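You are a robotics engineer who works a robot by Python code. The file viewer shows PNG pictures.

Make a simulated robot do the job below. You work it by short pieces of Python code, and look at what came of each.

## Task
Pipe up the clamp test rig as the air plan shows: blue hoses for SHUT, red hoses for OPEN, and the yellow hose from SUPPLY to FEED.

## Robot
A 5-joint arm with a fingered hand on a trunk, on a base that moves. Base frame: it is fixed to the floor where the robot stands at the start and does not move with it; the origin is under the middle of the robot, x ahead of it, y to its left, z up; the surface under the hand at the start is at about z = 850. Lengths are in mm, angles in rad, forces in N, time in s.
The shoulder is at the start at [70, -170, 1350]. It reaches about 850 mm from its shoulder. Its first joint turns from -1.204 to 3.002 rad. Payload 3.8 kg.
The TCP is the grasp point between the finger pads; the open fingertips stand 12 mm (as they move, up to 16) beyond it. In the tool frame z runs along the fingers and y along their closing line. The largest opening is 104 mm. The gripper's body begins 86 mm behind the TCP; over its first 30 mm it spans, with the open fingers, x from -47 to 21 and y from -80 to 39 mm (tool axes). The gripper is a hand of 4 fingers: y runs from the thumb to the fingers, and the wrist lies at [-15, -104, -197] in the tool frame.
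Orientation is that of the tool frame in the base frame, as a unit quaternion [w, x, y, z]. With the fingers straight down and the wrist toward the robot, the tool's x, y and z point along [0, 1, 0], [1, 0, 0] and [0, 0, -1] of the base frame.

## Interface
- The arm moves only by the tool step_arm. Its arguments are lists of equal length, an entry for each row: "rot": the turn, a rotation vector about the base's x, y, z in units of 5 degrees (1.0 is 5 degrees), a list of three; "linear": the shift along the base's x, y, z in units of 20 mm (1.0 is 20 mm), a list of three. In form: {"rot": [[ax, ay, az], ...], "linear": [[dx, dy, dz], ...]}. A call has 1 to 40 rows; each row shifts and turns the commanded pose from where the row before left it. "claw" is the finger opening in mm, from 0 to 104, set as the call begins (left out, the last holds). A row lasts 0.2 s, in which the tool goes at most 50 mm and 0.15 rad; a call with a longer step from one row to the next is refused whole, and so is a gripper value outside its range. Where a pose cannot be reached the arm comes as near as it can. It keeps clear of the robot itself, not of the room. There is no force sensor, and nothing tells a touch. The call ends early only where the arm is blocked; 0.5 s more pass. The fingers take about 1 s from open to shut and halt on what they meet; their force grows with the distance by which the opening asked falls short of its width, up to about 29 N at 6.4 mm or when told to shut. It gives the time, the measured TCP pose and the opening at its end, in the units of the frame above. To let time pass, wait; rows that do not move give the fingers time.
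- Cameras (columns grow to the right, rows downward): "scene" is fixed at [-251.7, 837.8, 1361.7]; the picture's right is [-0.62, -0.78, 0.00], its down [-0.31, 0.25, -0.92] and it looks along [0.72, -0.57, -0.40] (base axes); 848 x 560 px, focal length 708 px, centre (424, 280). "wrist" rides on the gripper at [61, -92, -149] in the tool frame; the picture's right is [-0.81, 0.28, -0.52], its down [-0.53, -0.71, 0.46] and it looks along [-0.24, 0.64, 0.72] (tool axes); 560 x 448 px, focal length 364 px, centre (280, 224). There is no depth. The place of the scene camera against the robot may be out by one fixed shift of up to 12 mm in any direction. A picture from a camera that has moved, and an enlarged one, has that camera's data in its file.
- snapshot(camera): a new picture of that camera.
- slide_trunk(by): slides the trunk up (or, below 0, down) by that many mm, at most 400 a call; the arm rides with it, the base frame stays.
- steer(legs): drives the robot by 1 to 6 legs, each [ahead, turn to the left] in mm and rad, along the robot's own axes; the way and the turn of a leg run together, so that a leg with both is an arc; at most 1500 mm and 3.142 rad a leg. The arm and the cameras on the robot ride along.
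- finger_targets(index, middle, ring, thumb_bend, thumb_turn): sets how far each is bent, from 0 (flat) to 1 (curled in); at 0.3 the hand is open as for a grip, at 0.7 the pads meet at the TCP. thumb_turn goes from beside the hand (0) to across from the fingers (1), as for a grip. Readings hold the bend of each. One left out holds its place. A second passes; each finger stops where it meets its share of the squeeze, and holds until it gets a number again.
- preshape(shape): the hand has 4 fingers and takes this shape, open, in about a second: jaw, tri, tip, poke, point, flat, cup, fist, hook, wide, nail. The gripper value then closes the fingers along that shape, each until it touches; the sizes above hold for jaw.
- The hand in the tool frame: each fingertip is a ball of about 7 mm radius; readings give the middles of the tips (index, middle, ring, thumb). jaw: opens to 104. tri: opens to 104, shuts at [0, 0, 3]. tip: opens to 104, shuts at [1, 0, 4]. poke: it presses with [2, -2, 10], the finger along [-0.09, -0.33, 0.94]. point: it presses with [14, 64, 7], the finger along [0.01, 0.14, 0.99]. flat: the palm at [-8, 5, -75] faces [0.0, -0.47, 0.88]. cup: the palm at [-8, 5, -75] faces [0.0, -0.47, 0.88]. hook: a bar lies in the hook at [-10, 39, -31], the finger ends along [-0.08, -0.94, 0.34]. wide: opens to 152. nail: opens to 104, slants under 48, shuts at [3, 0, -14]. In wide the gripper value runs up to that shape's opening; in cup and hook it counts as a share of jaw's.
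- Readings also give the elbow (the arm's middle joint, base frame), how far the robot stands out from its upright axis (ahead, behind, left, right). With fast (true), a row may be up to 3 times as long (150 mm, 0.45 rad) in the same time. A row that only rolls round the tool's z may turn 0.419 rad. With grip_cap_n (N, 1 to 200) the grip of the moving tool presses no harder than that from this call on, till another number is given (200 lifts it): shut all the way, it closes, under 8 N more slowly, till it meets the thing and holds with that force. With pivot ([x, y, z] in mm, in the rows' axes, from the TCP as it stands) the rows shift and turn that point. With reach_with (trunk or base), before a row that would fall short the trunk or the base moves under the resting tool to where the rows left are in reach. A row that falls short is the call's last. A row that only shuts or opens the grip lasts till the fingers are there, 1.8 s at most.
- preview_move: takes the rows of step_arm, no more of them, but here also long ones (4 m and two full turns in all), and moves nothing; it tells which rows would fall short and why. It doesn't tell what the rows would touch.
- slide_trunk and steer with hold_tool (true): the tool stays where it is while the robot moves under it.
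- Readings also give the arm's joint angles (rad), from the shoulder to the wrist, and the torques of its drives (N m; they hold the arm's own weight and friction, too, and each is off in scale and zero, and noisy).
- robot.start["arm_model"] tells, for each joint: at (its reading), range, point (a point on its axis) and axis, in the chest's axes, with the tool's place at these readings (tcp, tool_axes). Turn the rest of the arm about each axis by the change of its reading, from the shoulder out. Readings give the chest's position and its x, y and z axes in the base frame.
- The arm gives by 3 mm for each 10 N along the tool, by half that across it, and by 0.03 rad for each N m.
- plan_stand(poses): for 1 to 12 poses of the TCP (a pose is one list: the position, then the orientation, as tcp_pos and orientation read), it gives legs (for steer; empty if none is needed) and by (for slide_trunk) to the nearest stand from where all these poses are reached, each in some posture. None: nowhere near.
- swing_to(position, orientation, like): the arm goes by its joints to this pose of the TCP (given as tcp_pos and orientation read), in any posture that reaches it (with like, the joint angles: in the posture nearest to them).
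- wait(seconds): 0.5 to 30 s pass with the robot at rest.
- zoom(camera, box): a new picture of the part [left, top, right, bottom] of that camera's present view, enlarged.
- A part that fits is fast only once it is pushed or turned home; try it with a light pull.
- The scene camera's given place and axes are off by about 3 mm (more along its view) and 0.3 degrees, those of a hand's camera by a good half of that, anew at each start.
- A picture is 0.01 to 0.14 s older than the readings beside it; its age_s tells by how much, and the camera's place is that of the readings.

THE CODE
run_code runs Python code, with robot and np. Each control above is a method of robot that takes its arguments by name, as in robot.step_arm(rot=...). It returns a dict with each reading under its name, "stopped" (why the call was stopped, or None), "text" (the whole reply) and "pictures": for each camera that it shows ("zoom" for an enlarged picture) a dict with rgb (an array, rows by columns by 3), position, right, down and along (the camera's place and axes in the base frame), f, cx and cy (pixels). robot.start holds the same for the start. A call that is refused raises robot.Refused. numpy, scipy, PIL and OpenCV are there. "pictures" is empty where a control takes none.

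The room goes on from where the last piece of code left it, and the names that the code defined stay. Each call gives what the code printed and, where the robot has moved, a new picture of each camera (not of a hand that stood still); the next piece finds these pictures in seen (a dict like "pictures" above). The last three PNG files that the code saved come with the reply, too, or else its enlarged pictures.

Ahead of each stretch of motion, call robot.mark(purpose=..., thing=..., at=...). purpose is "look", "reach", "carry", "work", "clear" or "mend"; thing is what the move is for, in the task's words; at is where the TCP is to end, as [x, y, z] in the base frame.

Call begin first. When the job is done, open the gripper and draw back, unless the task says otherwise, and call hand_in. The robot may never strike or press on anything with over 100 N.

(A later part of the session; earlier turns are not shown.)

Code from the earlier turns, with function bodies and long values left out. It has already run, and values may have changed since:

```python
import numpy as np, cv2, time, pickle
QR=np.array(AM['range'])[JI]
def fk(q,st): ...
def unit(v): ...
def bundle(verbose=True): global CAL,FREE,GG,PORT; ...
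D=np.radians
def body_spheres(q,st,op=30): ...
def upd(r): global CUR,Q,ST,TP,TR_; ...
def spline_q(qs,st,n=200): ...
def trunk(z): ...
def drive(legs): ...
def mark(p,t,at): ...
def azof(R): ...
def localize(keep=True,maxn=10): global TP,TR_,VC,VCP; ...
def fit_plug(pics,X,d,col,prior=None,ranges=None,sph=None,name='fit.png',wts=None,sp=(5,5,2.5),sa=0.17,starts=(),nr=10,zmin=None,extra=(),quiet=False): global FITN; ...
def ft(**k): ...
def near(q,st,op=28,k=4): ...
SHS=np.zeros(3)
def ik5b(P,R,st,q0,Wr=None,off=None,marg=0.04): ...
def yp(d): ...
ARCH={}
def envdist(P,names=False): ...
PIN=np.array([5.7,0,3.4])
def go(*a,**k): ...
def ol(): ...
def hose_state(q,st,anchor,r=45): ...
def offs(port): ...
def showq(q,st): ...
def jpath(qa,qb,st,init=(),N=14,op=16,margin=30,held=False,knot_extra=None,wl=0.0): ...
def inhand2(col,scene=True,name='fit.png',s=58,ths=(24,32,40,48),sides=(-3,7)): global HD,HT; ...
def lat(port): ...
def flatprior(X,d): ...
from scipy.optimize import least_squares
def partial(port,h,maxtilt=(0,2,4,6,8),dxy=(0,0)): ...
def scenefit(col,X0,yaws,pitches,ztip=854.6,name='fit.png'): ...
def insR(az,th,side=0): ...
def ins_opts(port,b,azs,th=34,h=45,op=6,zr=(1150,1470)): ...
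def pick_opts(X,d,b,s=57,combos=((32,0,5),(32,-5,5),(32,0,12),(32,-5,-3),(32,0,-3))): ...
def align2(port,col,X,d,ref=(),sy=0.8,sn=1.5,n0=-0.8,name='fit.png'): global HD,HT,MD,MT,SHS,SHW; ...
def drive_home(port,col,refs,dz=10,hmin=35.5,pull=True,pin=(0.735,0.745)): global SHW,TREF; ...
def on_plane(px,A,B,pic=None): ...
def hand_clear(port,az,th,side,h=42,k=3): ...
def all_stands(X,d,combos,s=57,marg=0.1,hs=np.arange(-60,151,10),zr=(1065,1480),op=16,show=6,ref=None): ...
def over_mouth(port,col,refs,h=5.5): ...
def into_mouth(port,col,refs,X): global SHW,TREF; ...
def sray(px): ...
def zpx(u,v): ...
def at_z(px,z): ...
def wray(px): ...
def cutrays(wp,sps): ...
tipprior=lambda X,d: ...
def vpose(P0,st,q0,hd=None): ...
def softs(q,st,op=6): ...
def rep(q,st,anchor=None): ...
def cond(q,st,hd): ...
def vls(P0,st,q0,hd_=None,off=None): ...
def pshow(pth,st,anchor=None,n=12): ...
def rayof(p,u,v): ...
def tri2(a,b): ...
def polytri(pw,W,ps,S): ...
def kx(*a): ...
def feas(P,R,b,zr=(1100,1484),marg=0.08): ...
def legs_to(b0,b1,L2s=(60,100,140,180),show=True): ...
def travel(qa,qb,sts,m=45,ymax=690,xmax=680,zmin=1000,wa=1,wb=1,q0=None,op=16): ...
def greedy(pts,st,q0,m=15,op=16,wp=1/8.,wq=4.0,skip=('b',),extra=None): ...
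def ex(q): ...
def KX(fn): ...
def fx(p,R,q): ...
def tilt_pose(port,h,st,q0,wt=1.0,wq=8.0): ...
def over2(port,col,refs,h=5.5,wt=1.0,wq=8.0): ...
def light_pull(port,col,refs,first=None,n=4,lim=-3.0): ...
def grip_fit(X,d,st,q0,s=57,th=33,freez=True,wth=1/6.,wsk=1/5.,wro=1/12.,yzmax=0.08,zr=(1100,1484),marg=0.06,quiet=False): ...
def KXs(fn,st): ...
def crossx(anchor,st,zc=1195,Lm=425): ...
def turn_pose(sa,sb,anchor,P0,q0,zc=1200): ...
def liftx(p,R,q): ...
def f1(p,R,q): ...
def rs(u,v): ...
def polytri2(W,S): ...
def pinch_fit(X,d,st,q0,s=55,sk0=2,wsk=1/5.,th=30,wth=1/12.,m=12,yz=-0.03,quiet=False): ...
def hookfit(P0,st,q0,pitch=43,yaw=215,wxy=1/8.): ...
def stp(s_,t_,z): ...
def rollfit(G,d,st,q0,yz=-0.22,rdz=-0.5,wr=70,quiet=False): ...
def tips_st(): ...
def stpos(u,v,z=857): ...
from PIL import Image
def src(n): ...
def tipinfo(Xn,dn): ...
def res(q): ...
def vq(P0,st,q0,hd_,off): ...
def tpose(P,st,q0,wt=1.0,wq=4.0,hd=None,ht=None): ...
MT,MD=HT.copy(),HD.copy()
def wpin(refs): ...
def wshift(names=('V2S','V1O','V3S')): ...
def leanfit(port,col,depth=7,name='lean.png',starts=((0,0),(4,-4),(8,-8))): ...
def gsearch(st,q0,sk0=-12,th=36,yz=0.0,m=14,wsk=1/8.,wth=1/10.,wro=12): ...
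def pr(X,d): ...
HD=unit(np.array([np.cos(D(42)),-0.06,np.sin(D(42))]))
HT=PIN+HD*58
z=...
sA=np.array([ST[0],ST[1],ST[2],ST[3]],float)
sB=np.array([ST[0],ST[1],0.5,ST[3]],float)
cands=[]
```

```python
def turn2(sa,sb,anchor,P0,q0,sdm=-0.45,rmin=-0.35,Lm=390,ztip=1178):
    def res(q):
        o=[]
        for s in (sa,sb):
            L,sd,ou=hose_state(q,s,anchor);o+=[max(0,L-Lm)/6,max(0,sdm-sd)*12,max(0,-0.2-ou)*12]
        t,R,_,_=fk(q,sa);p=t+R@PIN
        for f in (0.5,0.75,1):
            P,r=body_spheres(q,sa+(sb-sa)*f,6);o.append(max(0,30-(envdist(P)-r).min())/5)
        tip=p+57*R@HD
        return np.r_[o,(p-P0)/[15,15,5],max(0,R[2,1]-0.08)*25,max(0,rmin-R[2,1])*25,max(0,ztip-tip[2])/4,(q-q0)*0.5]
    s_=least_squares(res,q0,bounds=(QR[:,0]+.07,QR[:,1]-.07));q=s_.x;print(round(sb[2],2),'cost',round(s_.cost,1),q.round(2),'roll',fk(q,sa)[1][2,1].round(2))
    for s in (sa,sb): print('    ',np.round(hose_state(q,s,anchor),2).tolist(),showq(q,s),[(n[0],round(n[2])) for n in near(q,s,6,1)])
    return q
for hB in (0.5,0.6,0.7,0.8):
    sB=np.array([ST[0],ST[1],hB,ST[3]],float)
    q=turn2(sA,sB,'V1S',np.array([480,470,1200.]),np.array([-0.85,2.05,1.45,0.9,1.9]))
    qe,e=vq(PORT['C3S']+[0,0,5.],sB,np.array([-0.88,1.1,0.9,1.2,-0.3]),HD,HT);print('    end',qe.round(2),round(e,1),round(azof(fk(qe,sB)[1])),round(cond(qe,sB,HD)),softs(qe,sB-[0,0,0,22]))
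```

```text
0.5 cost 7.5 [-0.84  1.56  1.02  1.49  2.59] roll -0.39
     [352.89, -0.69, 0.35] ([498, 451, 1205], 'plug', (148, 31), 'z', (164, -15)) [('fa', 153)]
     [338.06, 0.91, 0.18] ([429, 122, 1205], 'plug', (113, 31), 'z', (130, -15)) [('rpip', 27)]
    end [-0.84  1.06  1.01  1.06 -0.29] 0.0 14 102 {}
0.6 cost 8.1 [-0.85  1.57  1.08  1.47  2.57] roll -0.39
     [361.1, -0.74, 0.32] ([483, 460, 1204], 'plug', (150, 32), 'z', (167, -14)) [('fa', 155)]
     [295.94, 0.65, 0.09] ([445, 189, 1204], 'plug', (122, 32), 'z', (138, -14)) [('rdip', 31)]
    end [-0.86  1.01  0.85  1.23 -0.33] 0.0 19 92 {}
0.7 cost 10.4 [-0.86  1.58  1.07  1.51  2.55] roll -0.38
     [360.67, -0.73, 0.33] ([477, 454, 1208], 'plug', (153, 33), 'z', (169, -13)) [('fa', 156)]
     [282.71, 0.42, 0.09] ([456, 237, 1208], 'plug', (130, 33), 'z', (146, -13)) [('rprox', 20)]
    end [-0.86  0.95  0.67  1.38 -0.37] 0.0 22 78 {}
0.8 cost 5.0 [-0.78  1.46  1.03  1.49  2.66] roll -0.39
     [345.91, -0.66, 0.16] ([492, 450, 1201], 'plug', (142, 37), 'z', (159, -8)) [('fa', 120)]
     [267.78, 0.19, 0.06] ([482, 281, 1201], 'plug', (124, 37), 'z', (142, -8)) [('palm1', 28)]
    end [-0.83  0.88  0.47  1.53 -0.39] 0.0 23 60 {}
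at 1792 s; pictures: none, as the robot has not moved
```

```python
import traceback
from scipy.sparse import lil_matrix
AN='V1S'
def popt(qa,qb,st,init,N,kfun,margin=25,nfev=35):
    pts=np.array([qa]+[np.array(x,float) for x in init]+[qb]);W5=np.array([1,1,1,.7,.45])
    cs=np.r_[0,np.cumsum(np.linalg.norm(np.diff(pts,axis=0)*W5,axis=1))];u=np.linspace(0,cs[-1],N+2)[1:-1]
    X0=np.array([np.interp(u,cs,pts[:,k]) for k in range(5)]).T;X0=np.clip(X0,QR[:,0]+.075,QR[:,1]-.075)
    def kres(q):
        P,r=body_spheres(q,st,6);t,R,_,_=fk(q,st);p=t+R@PIN;tp=np.array([p+R@HD*28,p+R@HD*55])
        dd=envdist(np.vstack([P,tp]))-np.r_[r,8,6]
        return np.r_[np.maximum(0,margin-dd)/7,np.array(kfun(p,R,q),float)]
    m=len(kres(X0[0]))
    def res(x):
        K=np.vstack([qa,x.reshape(N,5),qb]);d1=np.diff(K,axis=0)*W5
        return np.r_[np.concatenate([kres(q) for q in K[1:-1]]),(d1*8).ravel(),(np.diff(d1,axis=0)*22).ravel()]
    S_=lil_matrix((m*N+5*(N+1)+5*N,5*N),dtype=int)
    for i in range(N):
        S_[m*i:m*(i+1),5*i:5*i+5]=1
        for k in range(5):
            for j in (i,i+1): S_[m*N+5*j+k,5*i+k]=1
            for j in (i-1,i,i+1):
                if 0<=j<N: S_[m*N+5*(N+1)+5*j+k,5*i+k]=1
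    s=least_squares(res,X0.ravel(),jac_sparsity=S_,bounds=(np.tile(QR[:,0]+.07,N),np.tile(QR[:,1]-.07,N)),max_nfev=nfev)
    return [np.array(qa)]+list(s.x.reshape(N,5))+[np.array(qb)],s.cost
def metrics(pth,st):
    hard=soft=999;sd=9;L=0;ro=[]
    for q in list(pth[::5])+[pth[-1]]:
        for a in near(q,st,6,14):
            if a[1]=='arch': soft=min(soft,a[2])
            else: hard=min(hard,a[2])
        h=hose_state(q,st,AN);L=max(L,h[0]);sd=min(sd,h[1]);ro.append(fk(q,st)[1][2,1])
    m=dict(hard=round(float(hard)),soft=round(float(soft)),sd=round(float(sd),2),L=round(float(L)),rmin=round(float(min(ro)),2),rmax=round(float(max(ro)),2));print('  metrics',m);return m
def liftf(st):
    def f(p,R,q):
        L,sd,ou=hose_state(q,st,AN);return [max(0,L-400)/6,max(0,-0.4-sd)*14,max(0,R[2,1]-0.08)*25,max(0,-0.38-R[2,1])*25,max(0,p[1]-525)/6]
    return f
SNAPS=[]
def gripok(tag):
    global HT,HD
    keep=(HT.copy(),HD.copy());th=np.degrees(np.arctan2(HD[2],HD[0]));ok=False
    try:
        inhand2('blue',scene=False,s=58,ths=(th-8,th,th+8),sides=(-7,2),name='g.png')
        th2=np.degrees(np.arctan2(HD[2],HD[0]));ok=CUR['opening']>=2.0 and FITN[0]>=25 and 22<th2<66 and abs(HD[1])<0.35 and np.linalg.norm(HT-PIN)<70
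        if not ok: HT,HD=keep
    except Exception: traceback.print_exc();HT,HD=keep
    SNAPS.append(robot.snapshot(camera='scene')['pictures']['scene']['rgb'][20:400,180:680]);print('>>',tag,'grip ok',ok,'op',CUR['opening'],Q.round(2),np.round(ST,3));return ok
def savesnaps():
    if SNAPS:
        ims=SNAPS[-4:];ims=ims+[np.zeros_like(ims[0])]*(4-len(ims))
        Image.fromarray(np.vstack([np.hstack(ims[:2]),np.hstack(ims[2:])])).save('/tmp/snaps.png')
stage=0
try:
    sA=np.array(ST,float);sM=sA.copy();sM[2]=0.86;sB=sA.copy();sB[2]=0.52
    cs_=[]
    for P0,q0 in (((490,415,1205),(-0.85,2.05,1.45,0.9,1.9)),((490,415,1205),(-0.9,1.7,1.1,1.3,2.1)),((500,400,1205),(-1.0,1.9,0.95,1.5,1.9))):
        q=turn2(sM,sB,AN,np.array(P0,float),np.array(q0),sdm=-0.42,rmin=-0.3)
        P_,r_=body_spheres(q,sB,6);cl=(envdist(P_)-r_).min()
        cs_.append((max(0,-0.42-hose_state(q,sM,AN)[1])*10+max(0,25-cl)/8+abs(q[4]-1.9)*0.5,q))
    qT=min(cs_,key=lambda c:c[0])[1];print('qT',qT.round(2))
    def resA(q):
        o=[]
        for s in (sA,sM):
            L,sd,ou=hose_state(q,s,AN);P,r=body_spheres(q,s,6);o+=[max(0,L-375)/6,max(0,-0.3-sd)*14,max(0,40-(envdist(P)-r).min())/5]
        t,R,_,_=fk(q,sA);return np.r_[o,(t+R@PIN-[525,510,1075])/14,max(0,R[2,1]-0.03)*25,max(0,-0.25-R[2,1])*25,(q-(Q+qT)/2)*1.5]
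    qA=least_squares(resA,(Q+qT)/2,bounds=(QR[:,0]+.08,QR[:,1]-.08)).x
    print('qA',qA.round(2));rep(qA,sA,AN);rep(qA,sM,AN)
    kA,c=popt(Q,qA,sA,[],6,liftf(sA),margin=20,nfev=20);pA=spline_q(kA,sA);pshow(pA,sA,AN,4);mA=metrics(pA,sA)
    kB,c=popt(qA,qT,sM,[],6,liftf(sM),margin=30,nfev=20);pB=spline_q(kB,sM);pshow(pB,sM,AN,4);mB=metrics(pB,sM)
    qE,e=vq(PORT['C3S']+[-2,-6,42.],sB,np.array([-0.88,1.15,1.0,1.1,-0.25]),HD,HT);print('qE',qE.round(2),e)
    INIT=[(-1.0,1.9,0.92,1.5,1.6),(-1.03,1.75,0.71,1.6,1.0),(-1.03,1.54,0.78,1.47,0.34),(-0.9,1.3,0.96,1.25,-0.08)]
    kC,c=popt(qT,qE,sB,INIT,16,crossx(AN,sB,zc=1200,Lm=425),margin=25,nfev=35);pC=spline_q(kC,sB);print('cross cost',round(c,1));pshow(pC,sB,AN,16);mC=metrics(pC,sB)
    tclr=[min(a[2] for a in near(q_,s_,6,3)) for q_,sa_,sb_ in ((qA,sA,sM),(qT,sM,sB)) for s_ in (sa_,(sa_+sb_)/2,sb_)];print('turn clearances',np.round(tclr))
    good=all(m['hard']>=12 and m['soft']>=8 and m['sd']>=-0.58 and m['L']<=410 and m['rmax']<0.16 and m['rmin']>-0.5 for m in (mA,mB)) and min(tclr)>=15 and mC['hard']>=10 and mC['soft']>=-8 and mC['L']<=445
    print('GOOD',good)
    if good:
        mark('carry','blue hose',PORT['C3S']+[0,0,60])
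        ft(index=.718,thumb_bend=.728,ring=.78)
        if CUR['opening']>=2.3:
            go(spline_q([Q]+kA[1:],ST),v=16,w=0.08,acc=4,v1=3,quiet=True);stage=1
            if gripok('lift A') and np.abs(Q-qA).max()<0.15:
                drive([[0,float(sM[2]-ST[2])]]);stage=2
                if abs(ST[2]-sM[2])<0.06 and CUR['opening']>=2.0:
                    go(spline_q([Q]+kB[1:],ST),v=15,w=0.08,acc=4,v1=3,quiet=True);stage=3
                    if gripok('lift B') and np.abs(Q-qT).max()<0.15:
                        drive([[0,float(sB[2]-ST[2])]]);stage=4
                        gripok('turned')
except Exception: traceback.print_exc()
print('stage',stage);savesnaps()
```

```text
0.52 cost 0.5 [-0.8   1.73  1.28  1.18  2.49] roll -0.3
     [330.05, -0.45, 0.38] ([495, 407, 1207], 'plug', (145, 20), 'z', (157, -27)) [('flange', 125)]
     [293.04, 0.47, 0.27] ([466, 220, 1207], 'plug', (125, 20), 'z', (137, -27)) [('rpip', 28)]
0.52 cost 0.4 [-0.8   1.73  1.28  1.18  2.49] roll -0.3
     [329.9, -0.45, 0.38] ([495, 407, 1207], 'plug', (145, 20), 'z', (157, -27)) [('flange', 125)]
     [293.02, 0.47, 0.27] ([466, 220, 1207], 'plug', (125, 20), 'z', (137, -27)) [('rpip', 28)]
0.52 cost 0.1 [-0.8   1.71  1.25  1.19  2.49] roll -0.3
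     [323.65, -0.42, 0.37] ([500, 399, 1205], 'plug', (144, 20), 'z', (156, -27)) [('flange', 120)]
     [293.43, 0.49, 0.27] ([468, 211, 1205], 'plug', (124, 20), 'z', (136, -27)) [('rdip', 30)]
qT [-0.8   1.71  1.25  1.19  2.49]
qA [-0.92  1.56  1.7  -0.18  2.71]
       [('fa', 'arch', 150), ('wrist', 'arch', 153)] {} (np.float64(344.33809198344375), np.float64(-0.3162278109400932), np.float64(-0.021983005500586558)) ([533, 538, 1042], 'plug', (107, -7), 'z', (123, -54))
       [('wr1', 'arch', 39), ('wrist', 'arch', 44)] {} (np.float64(202.63801375710017), np.float64(-0.05531863680261103), np.float64(-0.19761790135459562)) ([549, 390, 1042], 'plug', (93, -7), 'z', (109, -54))
[-0.57, 0.83, 1.35, -0.23, 1.76] roll 0 ([534, 440, 890], 'plug', (102, -19)) tip [524, 493, 872] {} [('fa', 'arch', 20)] [267.5, -0.1, -0.7]
[-0.65, 0.99, 1.43, -0.22, 1.97] roll 0 ([561, 449, 939], 'plug', (102, -16)) tip [550, 502, 924] {} [('fa', 'arch', 34)] [255.7, -0.2, -0.5]
[-0.74, 1.18, 1.52, -0.21, 2.21] roll -3 ([571, 472, 985], 'plug', (103, -12)) tip [559, 526, 973] {} [('fa', 'arch', 65)] [274.0, -0.3, -0.3]
[-0.83, 1.37, 1.61, -0.19, 2.46] roll -8 ([561, 504, 1021], 'plug', (105, -9)) tip [547, 559, 1011] {} [('fa', 'arch', 107)] [308.5, -0.4, -0.1]
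[-0.92, 1.56, 1.7, -0.18, 2.71] roll -15 ([533, 538, 1042], 'plug', (107, -7)) tip [516, 592, 1034] {} [('fa', 'arch', 150)] [344.3, -0.3, -0.0]
  metrics {'hard': 32, 'soft': 20, 'sd': -0.37, 'L': 344, 'rmin': -0.25, 'rmax': 0.01}
[-0.92, 1.56, 1.7, -0.18, 2.71] roll -15 ([549, 390, 1042], 'plug', (93, -7)) tip [546, 447, 1034] {} [('wr1', 'arch', 39)] [202.6, -0.1, -0.2]
[-0.9, 1.6, 1.58, 0.2, 2.66] roll -19 ([539, 410, 1070], 'plug', (107, 0)) tip [522, 465, 1070] {} [('wr1', 'arch', 45)] [232.5, -0.2, -0.1]
[-0.87, 1.64, 1.46, 0.57, 2.61] roll -21 ([525, 417, 1110], 'plug', (119, 8)) tip [498, 466, 1117] {} [('wr1', 'arch', 65)] [261.0, -0.3, 0.0]
[-0.84, 1.67, 1.35, 0.9, 2.55] roll -20 ([512, 412, 1156], 'plug', (132, 15)) tip [475, 453, 1170] {} [('flange', 'arch', 92)] [290.8, -0.4, 0.2]
[-0.8, 1.71, 1.25, 1.19, 2.49] roll -17 ([500, 399, 1205], 'plug', (144, 20)) tip [457, 431, 1225] {} [('flange', 'arch', 120)] [323.6, -0.4, 0.4]
  metrics {'hard': 999, 'soft': 39, 'sd': -0.42, 'L': 324, 'rmin': -0.36, 'rmax': -0.25}
qE [-0.92  1.16  0.95  1.26 -0.33] 4.601133220855617e-13
cross cost 7.6
[-0.8, 1.71, 1.25, 1.19, 2.49] roll -17 ([468, 211, 1205], 'plug', (124, 20)) tip [438, 255, 1225] {} [('rdip', 'arch', 30)] [293.4, 0.5, 0.3]
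[-0.82, 1.72, 1.16, 1.27, 2.35] roll -13 ([472, 184, 1205], 'plug', (130, 16)) tip [437, 226, 1220] {} [('itip', 'arch', 45)] [304.1, 0.5, 0.3]
[-0.84, 1.72, 1.08, 1.34, 2.2] roll -8 ([475, 158, 1206], 'plug', (135, 11)) tip [435, 197, 1217] {} [('itip', 'arch', 56)] [319.3, 0.6, 0.4]
[-0.86, 1.73, 0.99, 1.41, 2.05] roll -4 ([477, 131, 1207], 'plug', (140, 5)) tip [433, 168, 1213] {} [('rpip', 'arch', 54)] [337.6, 0.6, 0.5]
[-0.87, 1.73, 0.91, 1.47, 1.89] roll 0 ([479, 105, 1209], 'plug', (145, -1)) tip [432, 138, 1208] {} [('rtip', 'arch', 54)] [357.6, 0.7, 0.5]
[-0.89, 1.73, 0.83, 1.52, 1.73] roll 3 ([480, 80, 1208], 'plug', (150, -7)) tip [431, 108, 1201] {} [('ttip', 'arch', 49)] [377.6, 0.8, 0.5]
[-0.92, 1.72, 0.76, 1.56, 1.55] roll 6 ([480, 55, 1205], 'plug', (155, -15)) tip [430, 78, 1190] {} [('ttip', 'arch', 46)] [395.4, 0.9, 0.5]
[-0.94, 1.7, 0.72, 1.57, 1.36] roll 8 ([480, 31, 1195], 'plug', (159, -22)) tip [431, 50, 1173] {} [('itip', 'arch', 45)] [408.5, 1.0, 0.5]
[-0.97, 1.68, 0.69, 1.55, 1.17] roll 8 ([478, 10, 1180], 'plug', (163, -30)) tip [431, 24, 1152] {} [('itip', 'arch', 45)] [415.0, 1.1, 0.5]
[-0.99, 1.65, 0.69, 1.53, 0.97] roll 9 ([475, -6, 1163], 'plug', (169, -38)) tip [431, 3, 1128] {} [('idip', 'arch', 48)] [415.7, 1.1, 0.5]
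[-1.0, 1.62, 0.7, 1.5, 0.77] roll 9 ([468, -18, 1144], 'plug', (174, -45)) tip [428, -14, 1104] {} [('itip', 'arch', 39)] [412.3, 1.2, 0.5]
[-1.01, 1.57, 0.72, 1.48, 0.57] roll 9 ([458, -24, 1125], 'plug', (179, -52)) tip [423, -23, 1080] {} [('itip', 'arch', 28)] [405.7, 1.2, 0.6]
[-1.01, 1.51, 0.76, 1.46, 0.39] roll 9 ([444, -26, 1104], 'plug', (-178, -59)) tip [415, -27, 1055] {} [('itip', 'arch', 23)] [398.9, 1.1, 0.7]
[-1.0, 1.44, 0.79, 1.43, 0.22] roll 9 ([428, -25, 1083], 'plug', (-176, -65)) tip [405, -27, 1031] {} [('rdip', 'arch', 23)] [393.5, 1.1, 0.8]
[-0.99, 1.37, 0.83, 1.39, 0.07] roll 8 ([413, -21, 1061], 'plug', (-176, -72)) tip [395, -23, 1007] {} [('rtip', 'arch', 27)] [388.7, 1.0, 0.9]
[-0.97, 1.29, 0.88, 1.34, -0.09] roll 7 ([401, -12, 1040], 'plug', (-177, -79)) tip [390, -13, 984] {} [('ttip', 'arch', 32)] [382.1, 0.9, 1.0]
[-0.94, 1.21, 0.92, 1.29, -0.24] roll 5 ([392, 1, 1019], 'plug', (-178, -86)) tip [388, 1, 963] {} [('rtip', 'arch', 41)] [374.1, 0.8, 1.1]
[-0.92, 1.16, 0.95, 1.26, -0.33] roll 3 ([387, 10, 1008], 'plug', (-27, -90)) tip [387, 10, 951] {} [('tip_', 'arch', 47)] [369.0, 0.7, 1.1]
  metrics {'hard': 70, 'soft': 23, 'sd': 0.49, 'L': 416, 'rmin': -0.3, 'rmax': 0.16}
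turn clearances [150.  93.  39. 120.  66.  30.]
GOOD True
{'index': 0.718, 'thumb_bend': 0.728, 'ring': 0.78} t 1793.3 fingers op 3.2 bend [0.68, 0.86, 0.77, 0.7, 0.99] [[5.6, 8.9, 4.6], [-9.1, -14.5, -31.2], [-26.1, -7.4, -13.0], [4.7, -9.0, 2.4]] 
t 1797.7 n [80] tip [522.1, 593.5, 1028.4] yaw/pitch 101 -10.7 | theta 43.7 side 2.7 op 3.2 s/y/deep {'i': [56.3, 7.5, -0.4], 'm': [92.7, -15.1, -14.9], 'r': [92.1, -6.7, 9.5], 't': [59.3, -10.3, -0.4]}
>> lift A grip ok True op 3.2 [-0.92  1.56  1.7  -0.19  2.7 ] [ -64.9  398.3    1.1 1471.7]
t 1799.1 stopped None tcp [547.6, 384.7, 1040.8] op 3.2 st [-65.3, 399.6, 0.86, 1470.8] q [-0.92, 1.56, 1.7, -0.19, 2.71] model-meas [0.9, 0.3, -1.1] 0.12
t 1804.3 n [68] tip [459.4, 437.1, 1220.7] yaw/pitch 139 15.8 | theta 44.7 side 2.6 op 3.2 s/y/deep {'i': [56.8, 7.4, 2.4], 'm': [93.5, -15.1, -11.6], 'r': [92.5, -6.7, 12.9], 't': [59.8, -10.4, 2.4]}
>> lift B grip ok True op 3.2 [-0.81  1.72  1.25  1.2   2.49] [ -65.5   398.      0.86 1470.3 ]
t 1806.1 stopped None tcp [469.3, 206.0, 1200.2] op 3.2 st [-65.0, 399.7, 0.52, 1473.4] q [-0.81, 1.72, 1.25, 1.19, 2.49] model-meas [0.5, 1.9, 2.3] 0.18
t 1806.1 n [74] tip [439.9, 261.3, 1220.0] yaw/pitch 119 16.6 | theta 43.7 side 2.5 op 3.2 s/y/deep {'i': [58.0, 8.0, 0.5], 'm': [94.4, -14.6, -14.1], 'r': [93.8, -6.2, 10.4], 't': [61.0, -9.8, 0.5]}
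>> turned grip ok True op 3.2 [-0.81  1.72  1.25  1.19  2.49] [ -65.    399.7     0.52 1473.4 ]
stage 4
at 1806 s; pictures: scene, wrist, g.png, snaps.png
```

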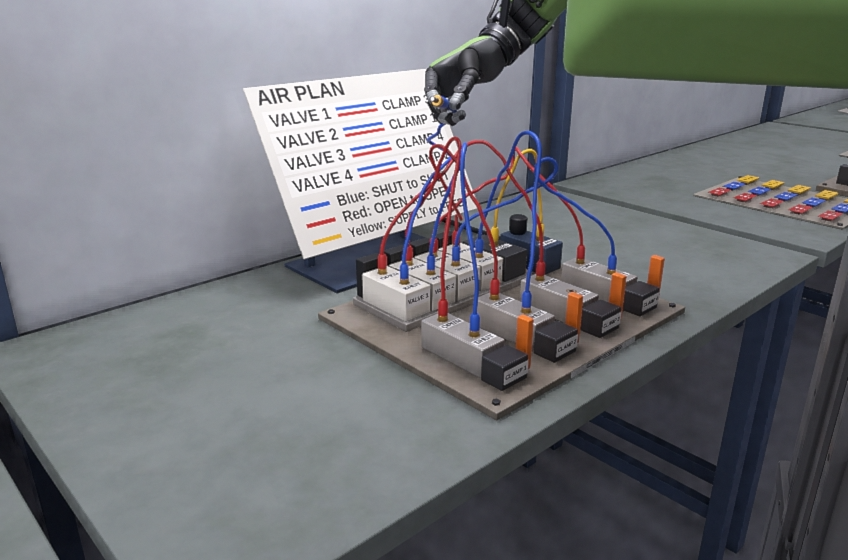

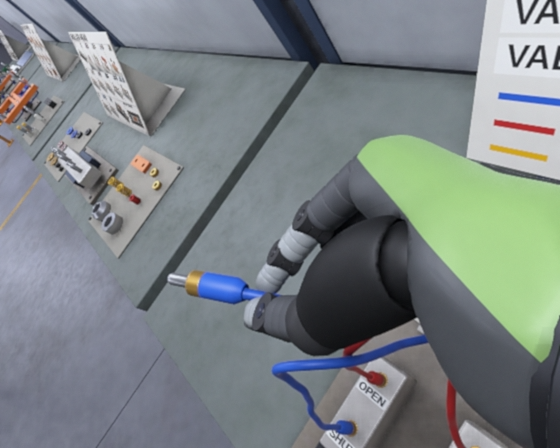

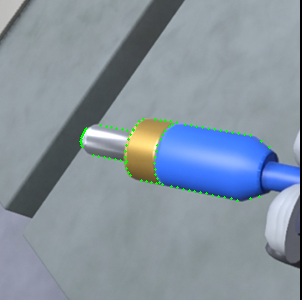

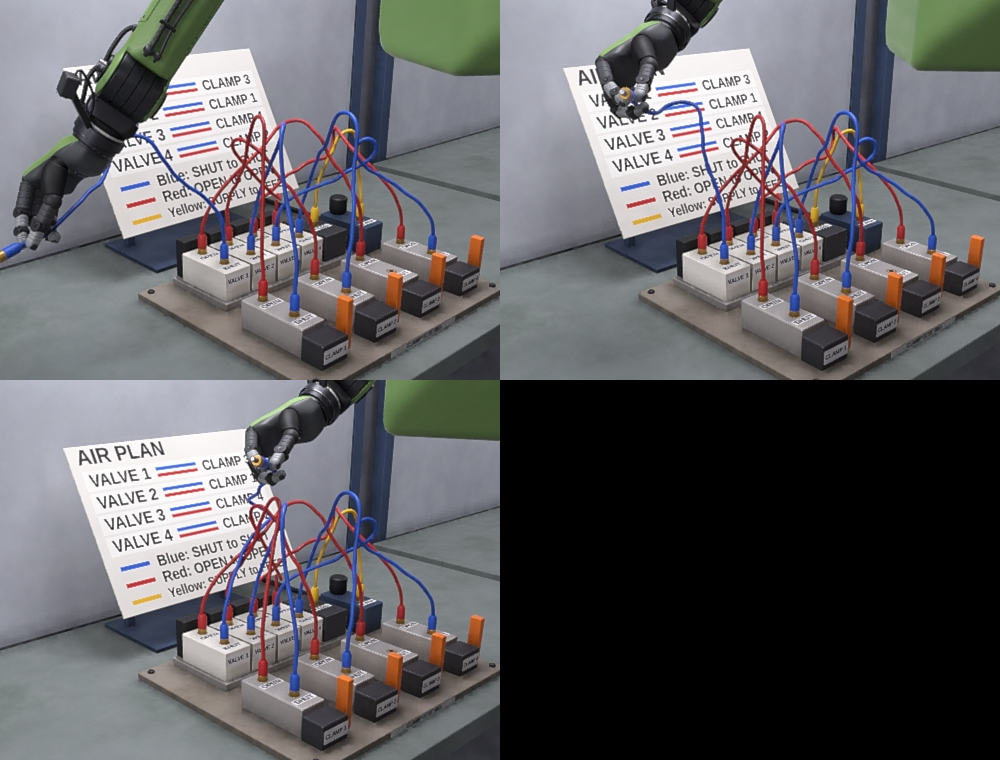

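```python
SNAPS=[];stage=0
try:
    sB=np.array(ST,float)
    HD=unit(np.array([np.cos(D(43)),0.0,np.sin(D(43))]));HT=PIN+HD*58
    qE,e=vq(PORT['C3S']+[-2,-6,42.],sB,qE,HD,HT);print('qE',qE.round(2),round(e,2))
    kC,c=popt(Q,qE,sB,kC[1:-1],16,crossx(AN,sB,zc=1200,Lm=415),margin=25,nfev=15);pC=np.array(spline_q(kC,sB));print('cost',round(c,1));pshow(pC,sB,AN,8);mC=metrics(pC,sB)
    if mC['hard']>=15 and mC['soft']>=5 and mC['L']<=430:
        ys_=np.array([(fk(q,sB)[0]+fk(q,sB)[1]@PIN) for q in pC])
        i1=int(np.argmax(ys_[:,1]<50));i2=int(np.argmax(ys_[:,2]<1110));print(i1,i2,len(pC))
        mark('carry','blue hose',PORT['C3S']+[0,0,100])
        for (a_,b_,tag) in ((0,i1,'over arches'),(i1,i2,'beyond'),(i2,len(pC)-1,'above port')):
            idx=np.unique(np.linspace(a_,b_,8).astype(int))
            go(spline_q([Q]+[pC[i] for i in idx[1:]],ST),v=12,w=0.07,acc=4,v1=3,quiet=True);stage+=1
            if not (gripok(tag) and np.abs(Q-pC[b_]).max()<0.15): break
except Exception: traceback.print_exc()
print('stage',stage);savesnaps()
try:
    z=robot.zoom(camera='scene',box=[360,100,640,360]);Image.fromarray(z['pictures']['zoom']['rgb']).save('/tmp/z.png')
except Exception: traceback.print_exc()
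```

```text
qE [-0.96  1.2   0.99  1.21 -0.37] 0.0
cost 7.6
[-0.81, 1.72, 1.25, 1.19, 2.49] roll -18 ([467, 213, 1206], 'plug', (121, 18)) tip [439, 259, 1223] {} [('rdip', 'arch', 29)] [296.9, 0.5, 0.3]
[-0.84, 1.73, 1.07, 1.35, 2.19] roll -8 ([475, 157, 1209], 'plug', (132, 9)) tip [437, 199, 1218] {} [('itip', 'arch', 59)] [325.7, 0.6, 0.4]
[-0.87, 1.73, 0.89, 1.48, 1.88] roll 0 ([480, 102, 1213], 'plug', (142, -2)) tip [435, 137, 1210] {} [('rtip', 'arch', 57)] [367.1, 0.7, 0.5]
[-0.92, 1.71, 0.75, 1.56, 1.52] roll 6 ([479, 49, 1203], 'plug', (151, -17)) tip [431, 75, 1187] {} [('ttip', 'arch', 47)] [404.1, 0.9, 0.5]
[-0.98, 1.66, 0.7, 1.53, 1.15] roll 8 ([468, 6, 1169], 'plug', (159, -31)) tip [423, 23, 1140] {} [('itip', 'arch', 40)] [415.1, 1.1, 0.4]
[-1.03, 1.58, 0.73, 1.47, 0.76] roll 9 ([450, -20, 1126], 'plug', (168, -44)) tip [410, -12, 1086] {} [('itip', 'arch', 30)] [407.6, 1.2, 0.5]
[-1.04, 1.48, 0.8, 1.41, 0.37] roll 9 ([422, -26, 1083], 'plug', (175, -57)) tip [391, -23, 1035] {} [('rdip', 'arch', 23)] [394.9, 1.1, 0.7]
[-1.02, 1.34, 0.89, 1.32, -0.01] roll 6 ([398, -16, 1042], 'plug', (177, -73)) tip [382, -15, 987] {} [('ttip', 'arch', 35)] [383.9, 0.9, 1.0]
<string>:45: RuntimeWarning: invalid value encountered in arcsin
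Traceback (most recent call last):
  File "code992", line 6, in <module>
    kC,c=popt(Q,qE,sB,kC[1:-1],16,crossx(AN,sB,zc=1200,Lm=415),margin=25,nfev=15);pC=np.array(spline_q(kC,sB));print('cost',round(c,1));pshow(pC,sB,AN,8);mC=metrics(pC,sB)
                                                                                                                                        ~~~~~^^^^^^^^^^^^
  File "code811", line 7, in pshow
    t,R,_,_=fk(q,st);print(q.round(2).tolist(),'roll',round(np.degrees(np.arcsin(R[2,1]))),showq(q,st)[:3],'tip',(t+R@PIN+57*R@HD).round().astype(int).tolist(),softs(q,st),[(n[0],n[1],round(n[2])) for n in near(q,st,6,1)],np.round(hose_state(q,st,anchor),1).tolist() if anchor else '')
                                                                                           ~~~~~^^^^^^
  File "<string>", line 15, in showq
  File "<string>", line 45, in yp
ValueError: cannot convert float NaN to integer
stage 0
at 1806 s; pictures: z.png
```

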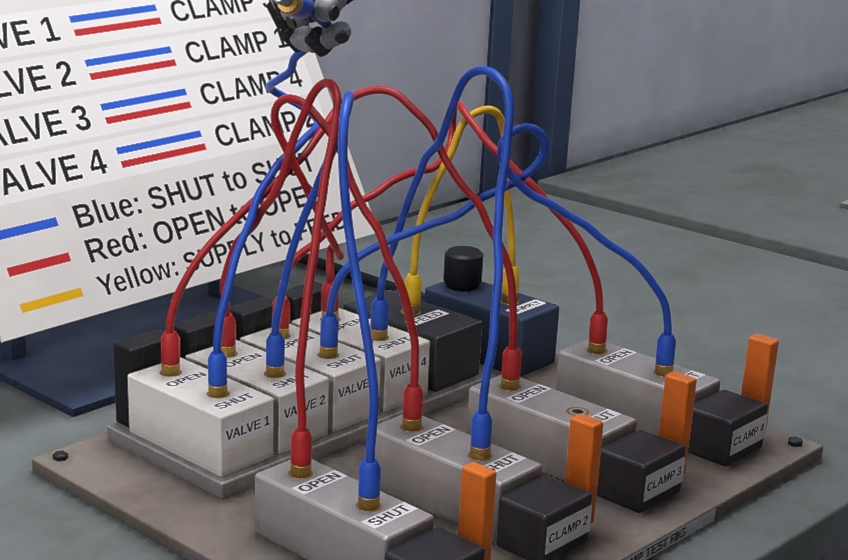

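```python
if '_yp0' not in globals(): _yp0=yp
def yp(v):
    v=np.array(v,float);return _yp0(v/np.linalg.norm(v)*0.9999999)
SNAPS=[];stage=0;okg=False
try:
    mC=metrics(pC,sB)
    if mC['hard']>=15 and mC['soft']>=5 and mC['L']<=432:
        pp_=np.array([(fk(q,sB)[0]+fk(q,sB)[1]@PIN) for q in pC])
        i1=int(np.argmax(pp_[:,1]<50));i2=int(np.argmax(pp_[:,2]<1110));print(i1,i2,len(pC))
        assert 10<i1<i2-10<len(pC)-20
        mark('carry','blue hose',PORT['C3S']+[0,0,100])
        for (a_,b_,tag) in ((0,i1,'over arches'),(i1,i2,'beyond'),(i2,len(pC)-1,'above port')):
            idx=np.unique(np.linspace(a_,b_,8).astype(int))
            go(spline_q([Q]+[pC[i] for i in idx[1:]],ST),v=12,w=0.07,acc=4,v1=3,quiet=True);stage+=1
            okg=gripok(tag) and np.abs(Q-pC[b_]).max()<0.15
            if not okg: break
except Exception: traceback.print_exc()
print('stage',stage,okg);savesnaps()
try:
    if stage==3 and okg:
        SHD=np.zeros(3);SHW=np.zeros(3);refs=['C3S']
        X,d=align2('C3S','blue',TP+TR_@HT,TR_@HD,ref=[])
        print('SHW',SHW,'SHS',SHS)
except Exception: traceback.print_exc()
try:
    z=robot.zoom(camera='scene',box=[360,100,640,360]);Image.fromarray(z['pictures']['zoom']['rgb']).save('/tmp/z.png')
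    savesnaps()
except Exception: traceback.print_exc()
```

```text
metrics {'hard': 68, 'soft': 23, 'sd': 0.49, 'L': 415, 'rmin': -0.3, 'rmax': 0.16}
75 135 200
t 1809.9 n [74] tip [430.1, 76.1, 1192.8] yaw/pitch 152 -8.6 | theta 35.2 side -0.2 op 3.3 s/y/deep {'i': [56.7, 6.8, -0.4], 'm': [89.3, -18.1, -19.5], 'r': [92.7, -9.3, 4.6], 't': [58.7, -11.1, -0.4]}
>> over arches grip ok True op 3.3 [-0.92  1.71  0.74  1.56  1.52] [ -64.9   397.2     0.52 1473.  ]
t 1813.2 n [69] tip [395.5, -24.2, 1068.1] yaw/pitch 179 -40.1 | theta 32.8 side -3.0 op 3.3 s/y/deep {'i': [58.1, 8.4, -1.9], 'm': [88.6, -18.2, -22.1], 'r': [93.4, -9.5, 1.8], 't': [59.1, -9.6, -1.9]}
>> beyond grip ok True op 3.3 [-1.04  1.54  0.75  1.45  0.6 ] [ -64.9   397.3     0.52 1472.9 ]
t 1816.7 n [68] tip [376.3, 4.9, 950.2] yaw/pitch -155 -77.0 | theta 30.0 side 0.1 op 3.3 s/y/deep {'i': [57.7, 7.4, -2.4], 'm': [88.4, -17.8, -24.1], 'r': [94.0, -8.8, -0.5], 't': [59.6, -10.6, -2.4]}
>> above port grip ok True op 3.3 [-0.97  1.2   0.99  1.21 -0.38] [ -64.9   397.2     0.52 1472.6 ]
stage 3 True
  theta 31.5 side 0.8 {'i': [57.1, 8.6, -0.1], 'm': [88.7, -14.4, 22.8], 'r': [93.6, -7.2, -1.6], 't': [59.3, -9.3, 1.3]} op 3.3
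   n [56, 58] tip-port [-12.93, -11.19, 43.22] tilt [-10.6, -4.2] parallax 93.0 prior [-0.5  0.9]
SHW [-0.02  0.34  0.92] SHS [ 0.04  0.1  -0.06]
at 1817 s; pictures: scene, wrist, fit.png, z.png, snaps.png
```

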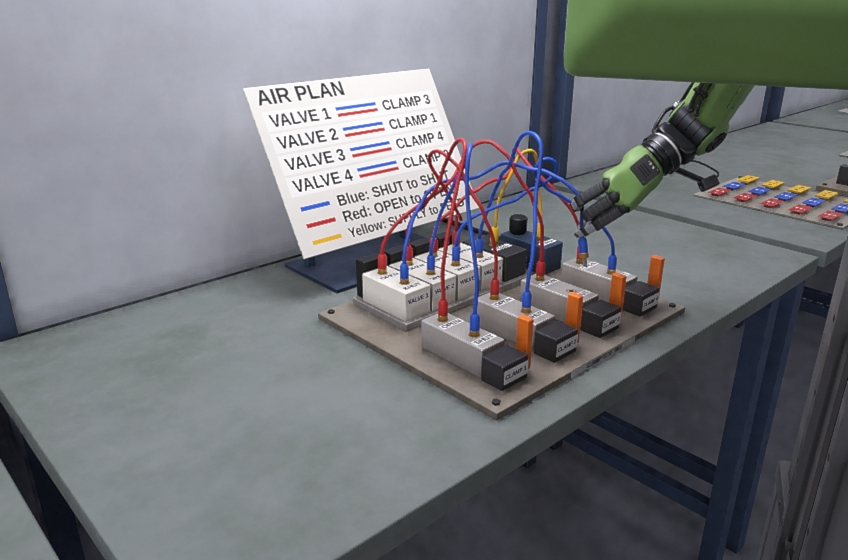

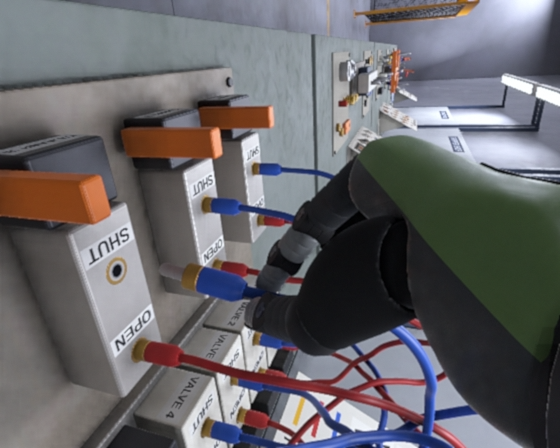

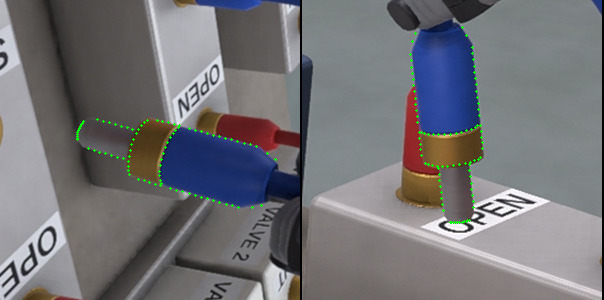

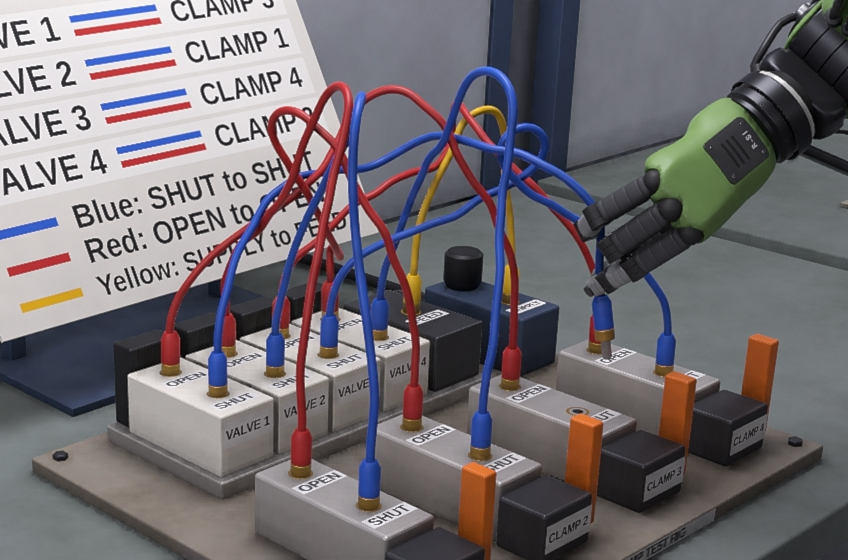

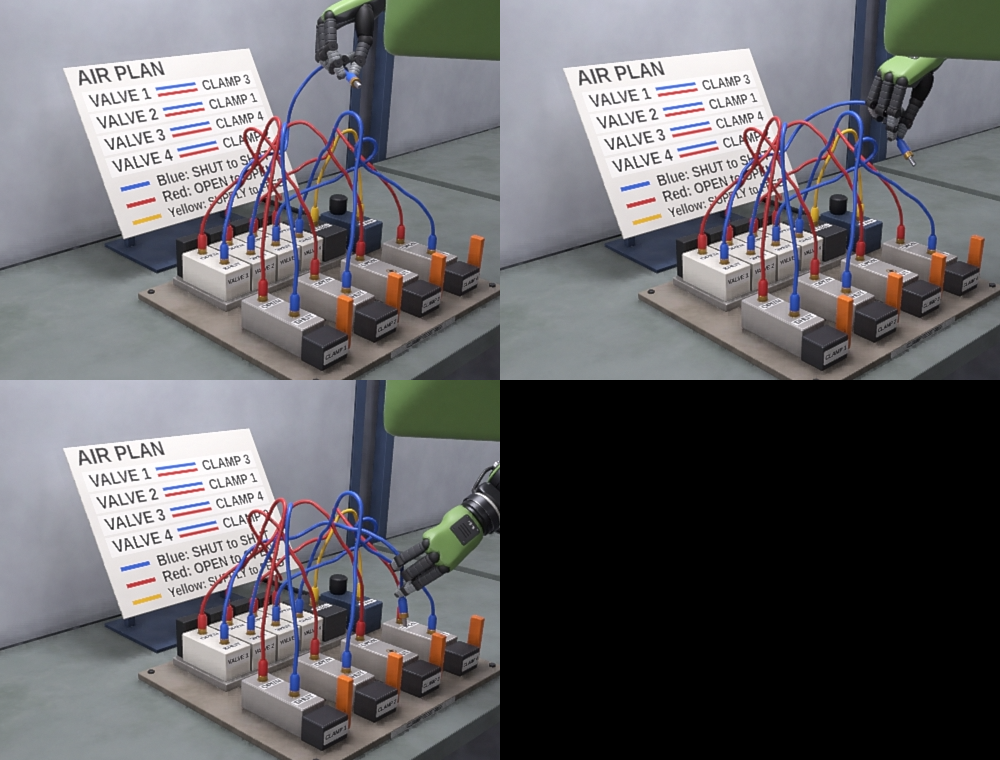

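```python
def wpin(refs): return SHD.copy()
stage=0;refs=[];PT='C3S';shs=[]
def hardcl(q,st): 
    a=[n for n in near(q,st,6,14) if n[1]!='arch'];return (a[0][2],a[0][0],a[0][1]) if a else (99,'','')
try:
    opts=[]
    for dz in (0,15,30,50,75):
        st=np.array(ST,float)-[0,0,0,dz];q,e=vq(PORT[PT]+[0,0,5.],st,Q,MD,MT);s2=st-[0,0,0,27]
        hc=hardcl(q,s2);so=softs(q,s2);sm=min([v[0][0] for v in so.values()]+[10])
        print(dz,q.round(2),round(e,2),'az',round(azof(fk(q,st)[1])),'cond',round(cond(q,st,MD)),(round(hc[0]),hc[1],hc[2]),so)
        if e<0.5: opts.append((min(hc[0],14)+min(sm,5)*0.3-dz*0.03,dz,q,hc[0]))
    _,dz,qf,hc=max(opts,key=lambda o:o[0]);print('chosen',dz,round(hc,1))
    assert hc>4.5
    qa,e=vq(PORT[PT]+[0,0,13.+dz],ST,qf,MD,MT);assert e<0.6,e
    t,R_,_,_=fk(Q,ST);X0=t+R_@MT;qh=(Q+qa)/2
    qh=ik5b((X0+PORT[PT]+[0,0,13.+dz])/2+[0,0,3],fk(qh,ST)[1],ST,qh,None,MT,0.04)[0]
    pth=np.array(spline_q([Q,qh,qa],ST));m=metrics(pth,ST);assert m['hard']>8 and m['soft']>-4
    mark('carry','blue hose',PORT[PT]+[0,0,65])
    go(spline_q([Q,qh,qa],ST),v=9,w=0.06,acc=4,v1=3,quiet=True);stage=1
    if dz: trunk(ST[3]-dz)
    t,R_,_,_=fk(Q,ST);X,d=align2(PT,'blue',t+R_@MT,R_@MD,ref=[]);shs.append(SHW.copy());stage=2
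    assert min(FITN)>=25 and np.linalg.norm((X-PORT[PT])[:2])<12 and CUR['opening']>=2.4
    for k in range(2):
        X,d=over2(PT,'blue',[],h=5.5,wt=0.8);shs.append(SHW.copy());stage=3
        err=np.linalg.norm((X-PORT[PT])[:2])
        if err<1.6: break
    print('err',round(err,2),'hard at home',hardcl(Q,np.array(ST)-[0,0,0,27]),np.round(shs,1).tolist())
    Image.open('fit.png').save('/tmp/f.png')
    SHD=np.mean(shs[-2:],axis=0)
    if err<1.6 and min(FITN)>=25 and abs(d[2])>0.995 and CUR['opening']>=2.4 and hardcl(Q,np.array(ST)-[0,0,0,27])[0]>3:
        okm=into_mouth(PT,'blue',[],X);stage=4;print('mouth',okm,offs(PT).round(1),CUR['opening'])
        X,d=leanfit(PT,'blue',depth=4,starts=((0,0),))
except Exception: traceback.print_exc()
print('stage',stage,Q.round(2),np.round(ST,2))
try:
    z=robot.zoom(camera='scene',box=[520,200,670,320]);Image.fromarray(z['pictures']['zoom']['rgb']).save('/tmp/z.png')
except Exception: traceback.print_exc()
```

```text
0 [-0.79  0.98  0.91  1.18 -0.52] 0.0 az 15 cond 95 (12, 'tmcp', 'lever3') {}
15 [-0.82  1.03  0.91  1.23 -0.53] 0.0 az 19 cond 99 (13, 'tmcp', 'lever3') {}
30 [-0.85  1.07  0.91  1.28 -0.53] 0.0 az 22 cond 103 (15, 'tmcp', 'lever3') {}
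50 [-0.89  1.13  0.91  1.35 -0.54] 0.0 az 28 cond 105 (18, 'tmcp', 'lever3') {}
75 [-0.93  1.2   0.9   1.45 -0.57] 0.0 az 34 cond 104 (19, 'cam', 'lever4') {}
chosen 30 14.8
  metrics {'hard': 68, 'soft': 46, 'sd': 0.6, 'L': 364, 'rmin': -0.01, 'rmax': 0.0}
t 1819.7 stopped None tcp [388.4, 15.7, 985.3] op 3.3 st [-66.4, 398.2, 0.52, 1442.8] q [-0.86, 1.09, 0.91, 1.31, -0.54] model-meas [-0.4, 0.3, 0.9] 0.07
  theta 30.3 side 0.6 {'i': [56.6, 9.5, 0.3], 'm': [87.6, -13.6, 23.8], 'r': [93.0, -6.5, -0.5], 't': [58.7, -8.4, 1.8]} op 3.3
   n [70, 58] tip-port [-0.15, -0.86, 13.4] tilt [-0.9, -0.5] parallax 93.0 prior [0.5 1.3]
1443 [-0.84  1.06  0.9   1.29 -0.55] az 22 tilt [-0.  -0.1] cond 101 {}
  theta 30.4 side 0.9 {'i': [58.0, 8.4, -0.9], 'm': [89.2, -14.6, 22.5], 'r': [94.5, -7.4, -1.8], 't': [60.2, -9.5, 0.5]} op 3.3
   n [65, 52] tip-port [-0.63, -0.05, 5.23] tilt [-0.4, 0.3] parallax 91.0 prior [-0.7  0.4]
err 0.63 hard at home (13.1, 'tmcp', 'lever3') [[0.1, 0.0, 0.4], [0.9, -0.3, 0.6]]
t 1822.2 az 20 op 3.3 clear 29
seat n [50, 37] tip-port [0.8, -1.0, -4.5] top leans [0.4, 0.6]
  theta 29.9 side 0.2 {'i': [58.0, 9.9, -0.9], 'm': [88.7, -13.4, 22.8], 'r': [94.3, -6.3, -1.4], 't': [60.0, -8.0, 0.6]} op 3.3
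  out/left/up  mid [1.1, 0.1, 54.4] index [1.8, 9.1, 53.4] thumb [0.4, -8.8, 55.5] az 20 op 3.3 [('tmcp', 'lever3', 28.1), ('tip_', 'lever3', 28.9)]
mouth True [ 1.1  0.1 54.4] 3.3
w [-0.6  0.7  2.1]
s [ 0.1  0.1 -0. ]
[54, 47] [-0.1 -0.1 -3.2] top leans [0.4 0.8]
theta 29.9 side -0.0 {'i': [np.float64(56.7), np.float64(8.4), np.float64(1.3)], 'm': [np.float64(87.3), np.float64(-15.0), np.float64(-22.4)], 'r': [np.float64(93.0), np.float64(-7.9), np.float64(1.8)], 't': [np.float64(58.6), np.float64(-9.5), np.float64(-0.2)]}
stage 4 [-0.82  1.03  0.9   1.26 -0.54] [ -66.6   398.2     0.52 1442.4 ]
at 1822 s; pictures: scene, wrist, f.png, lean.png, z.png
```

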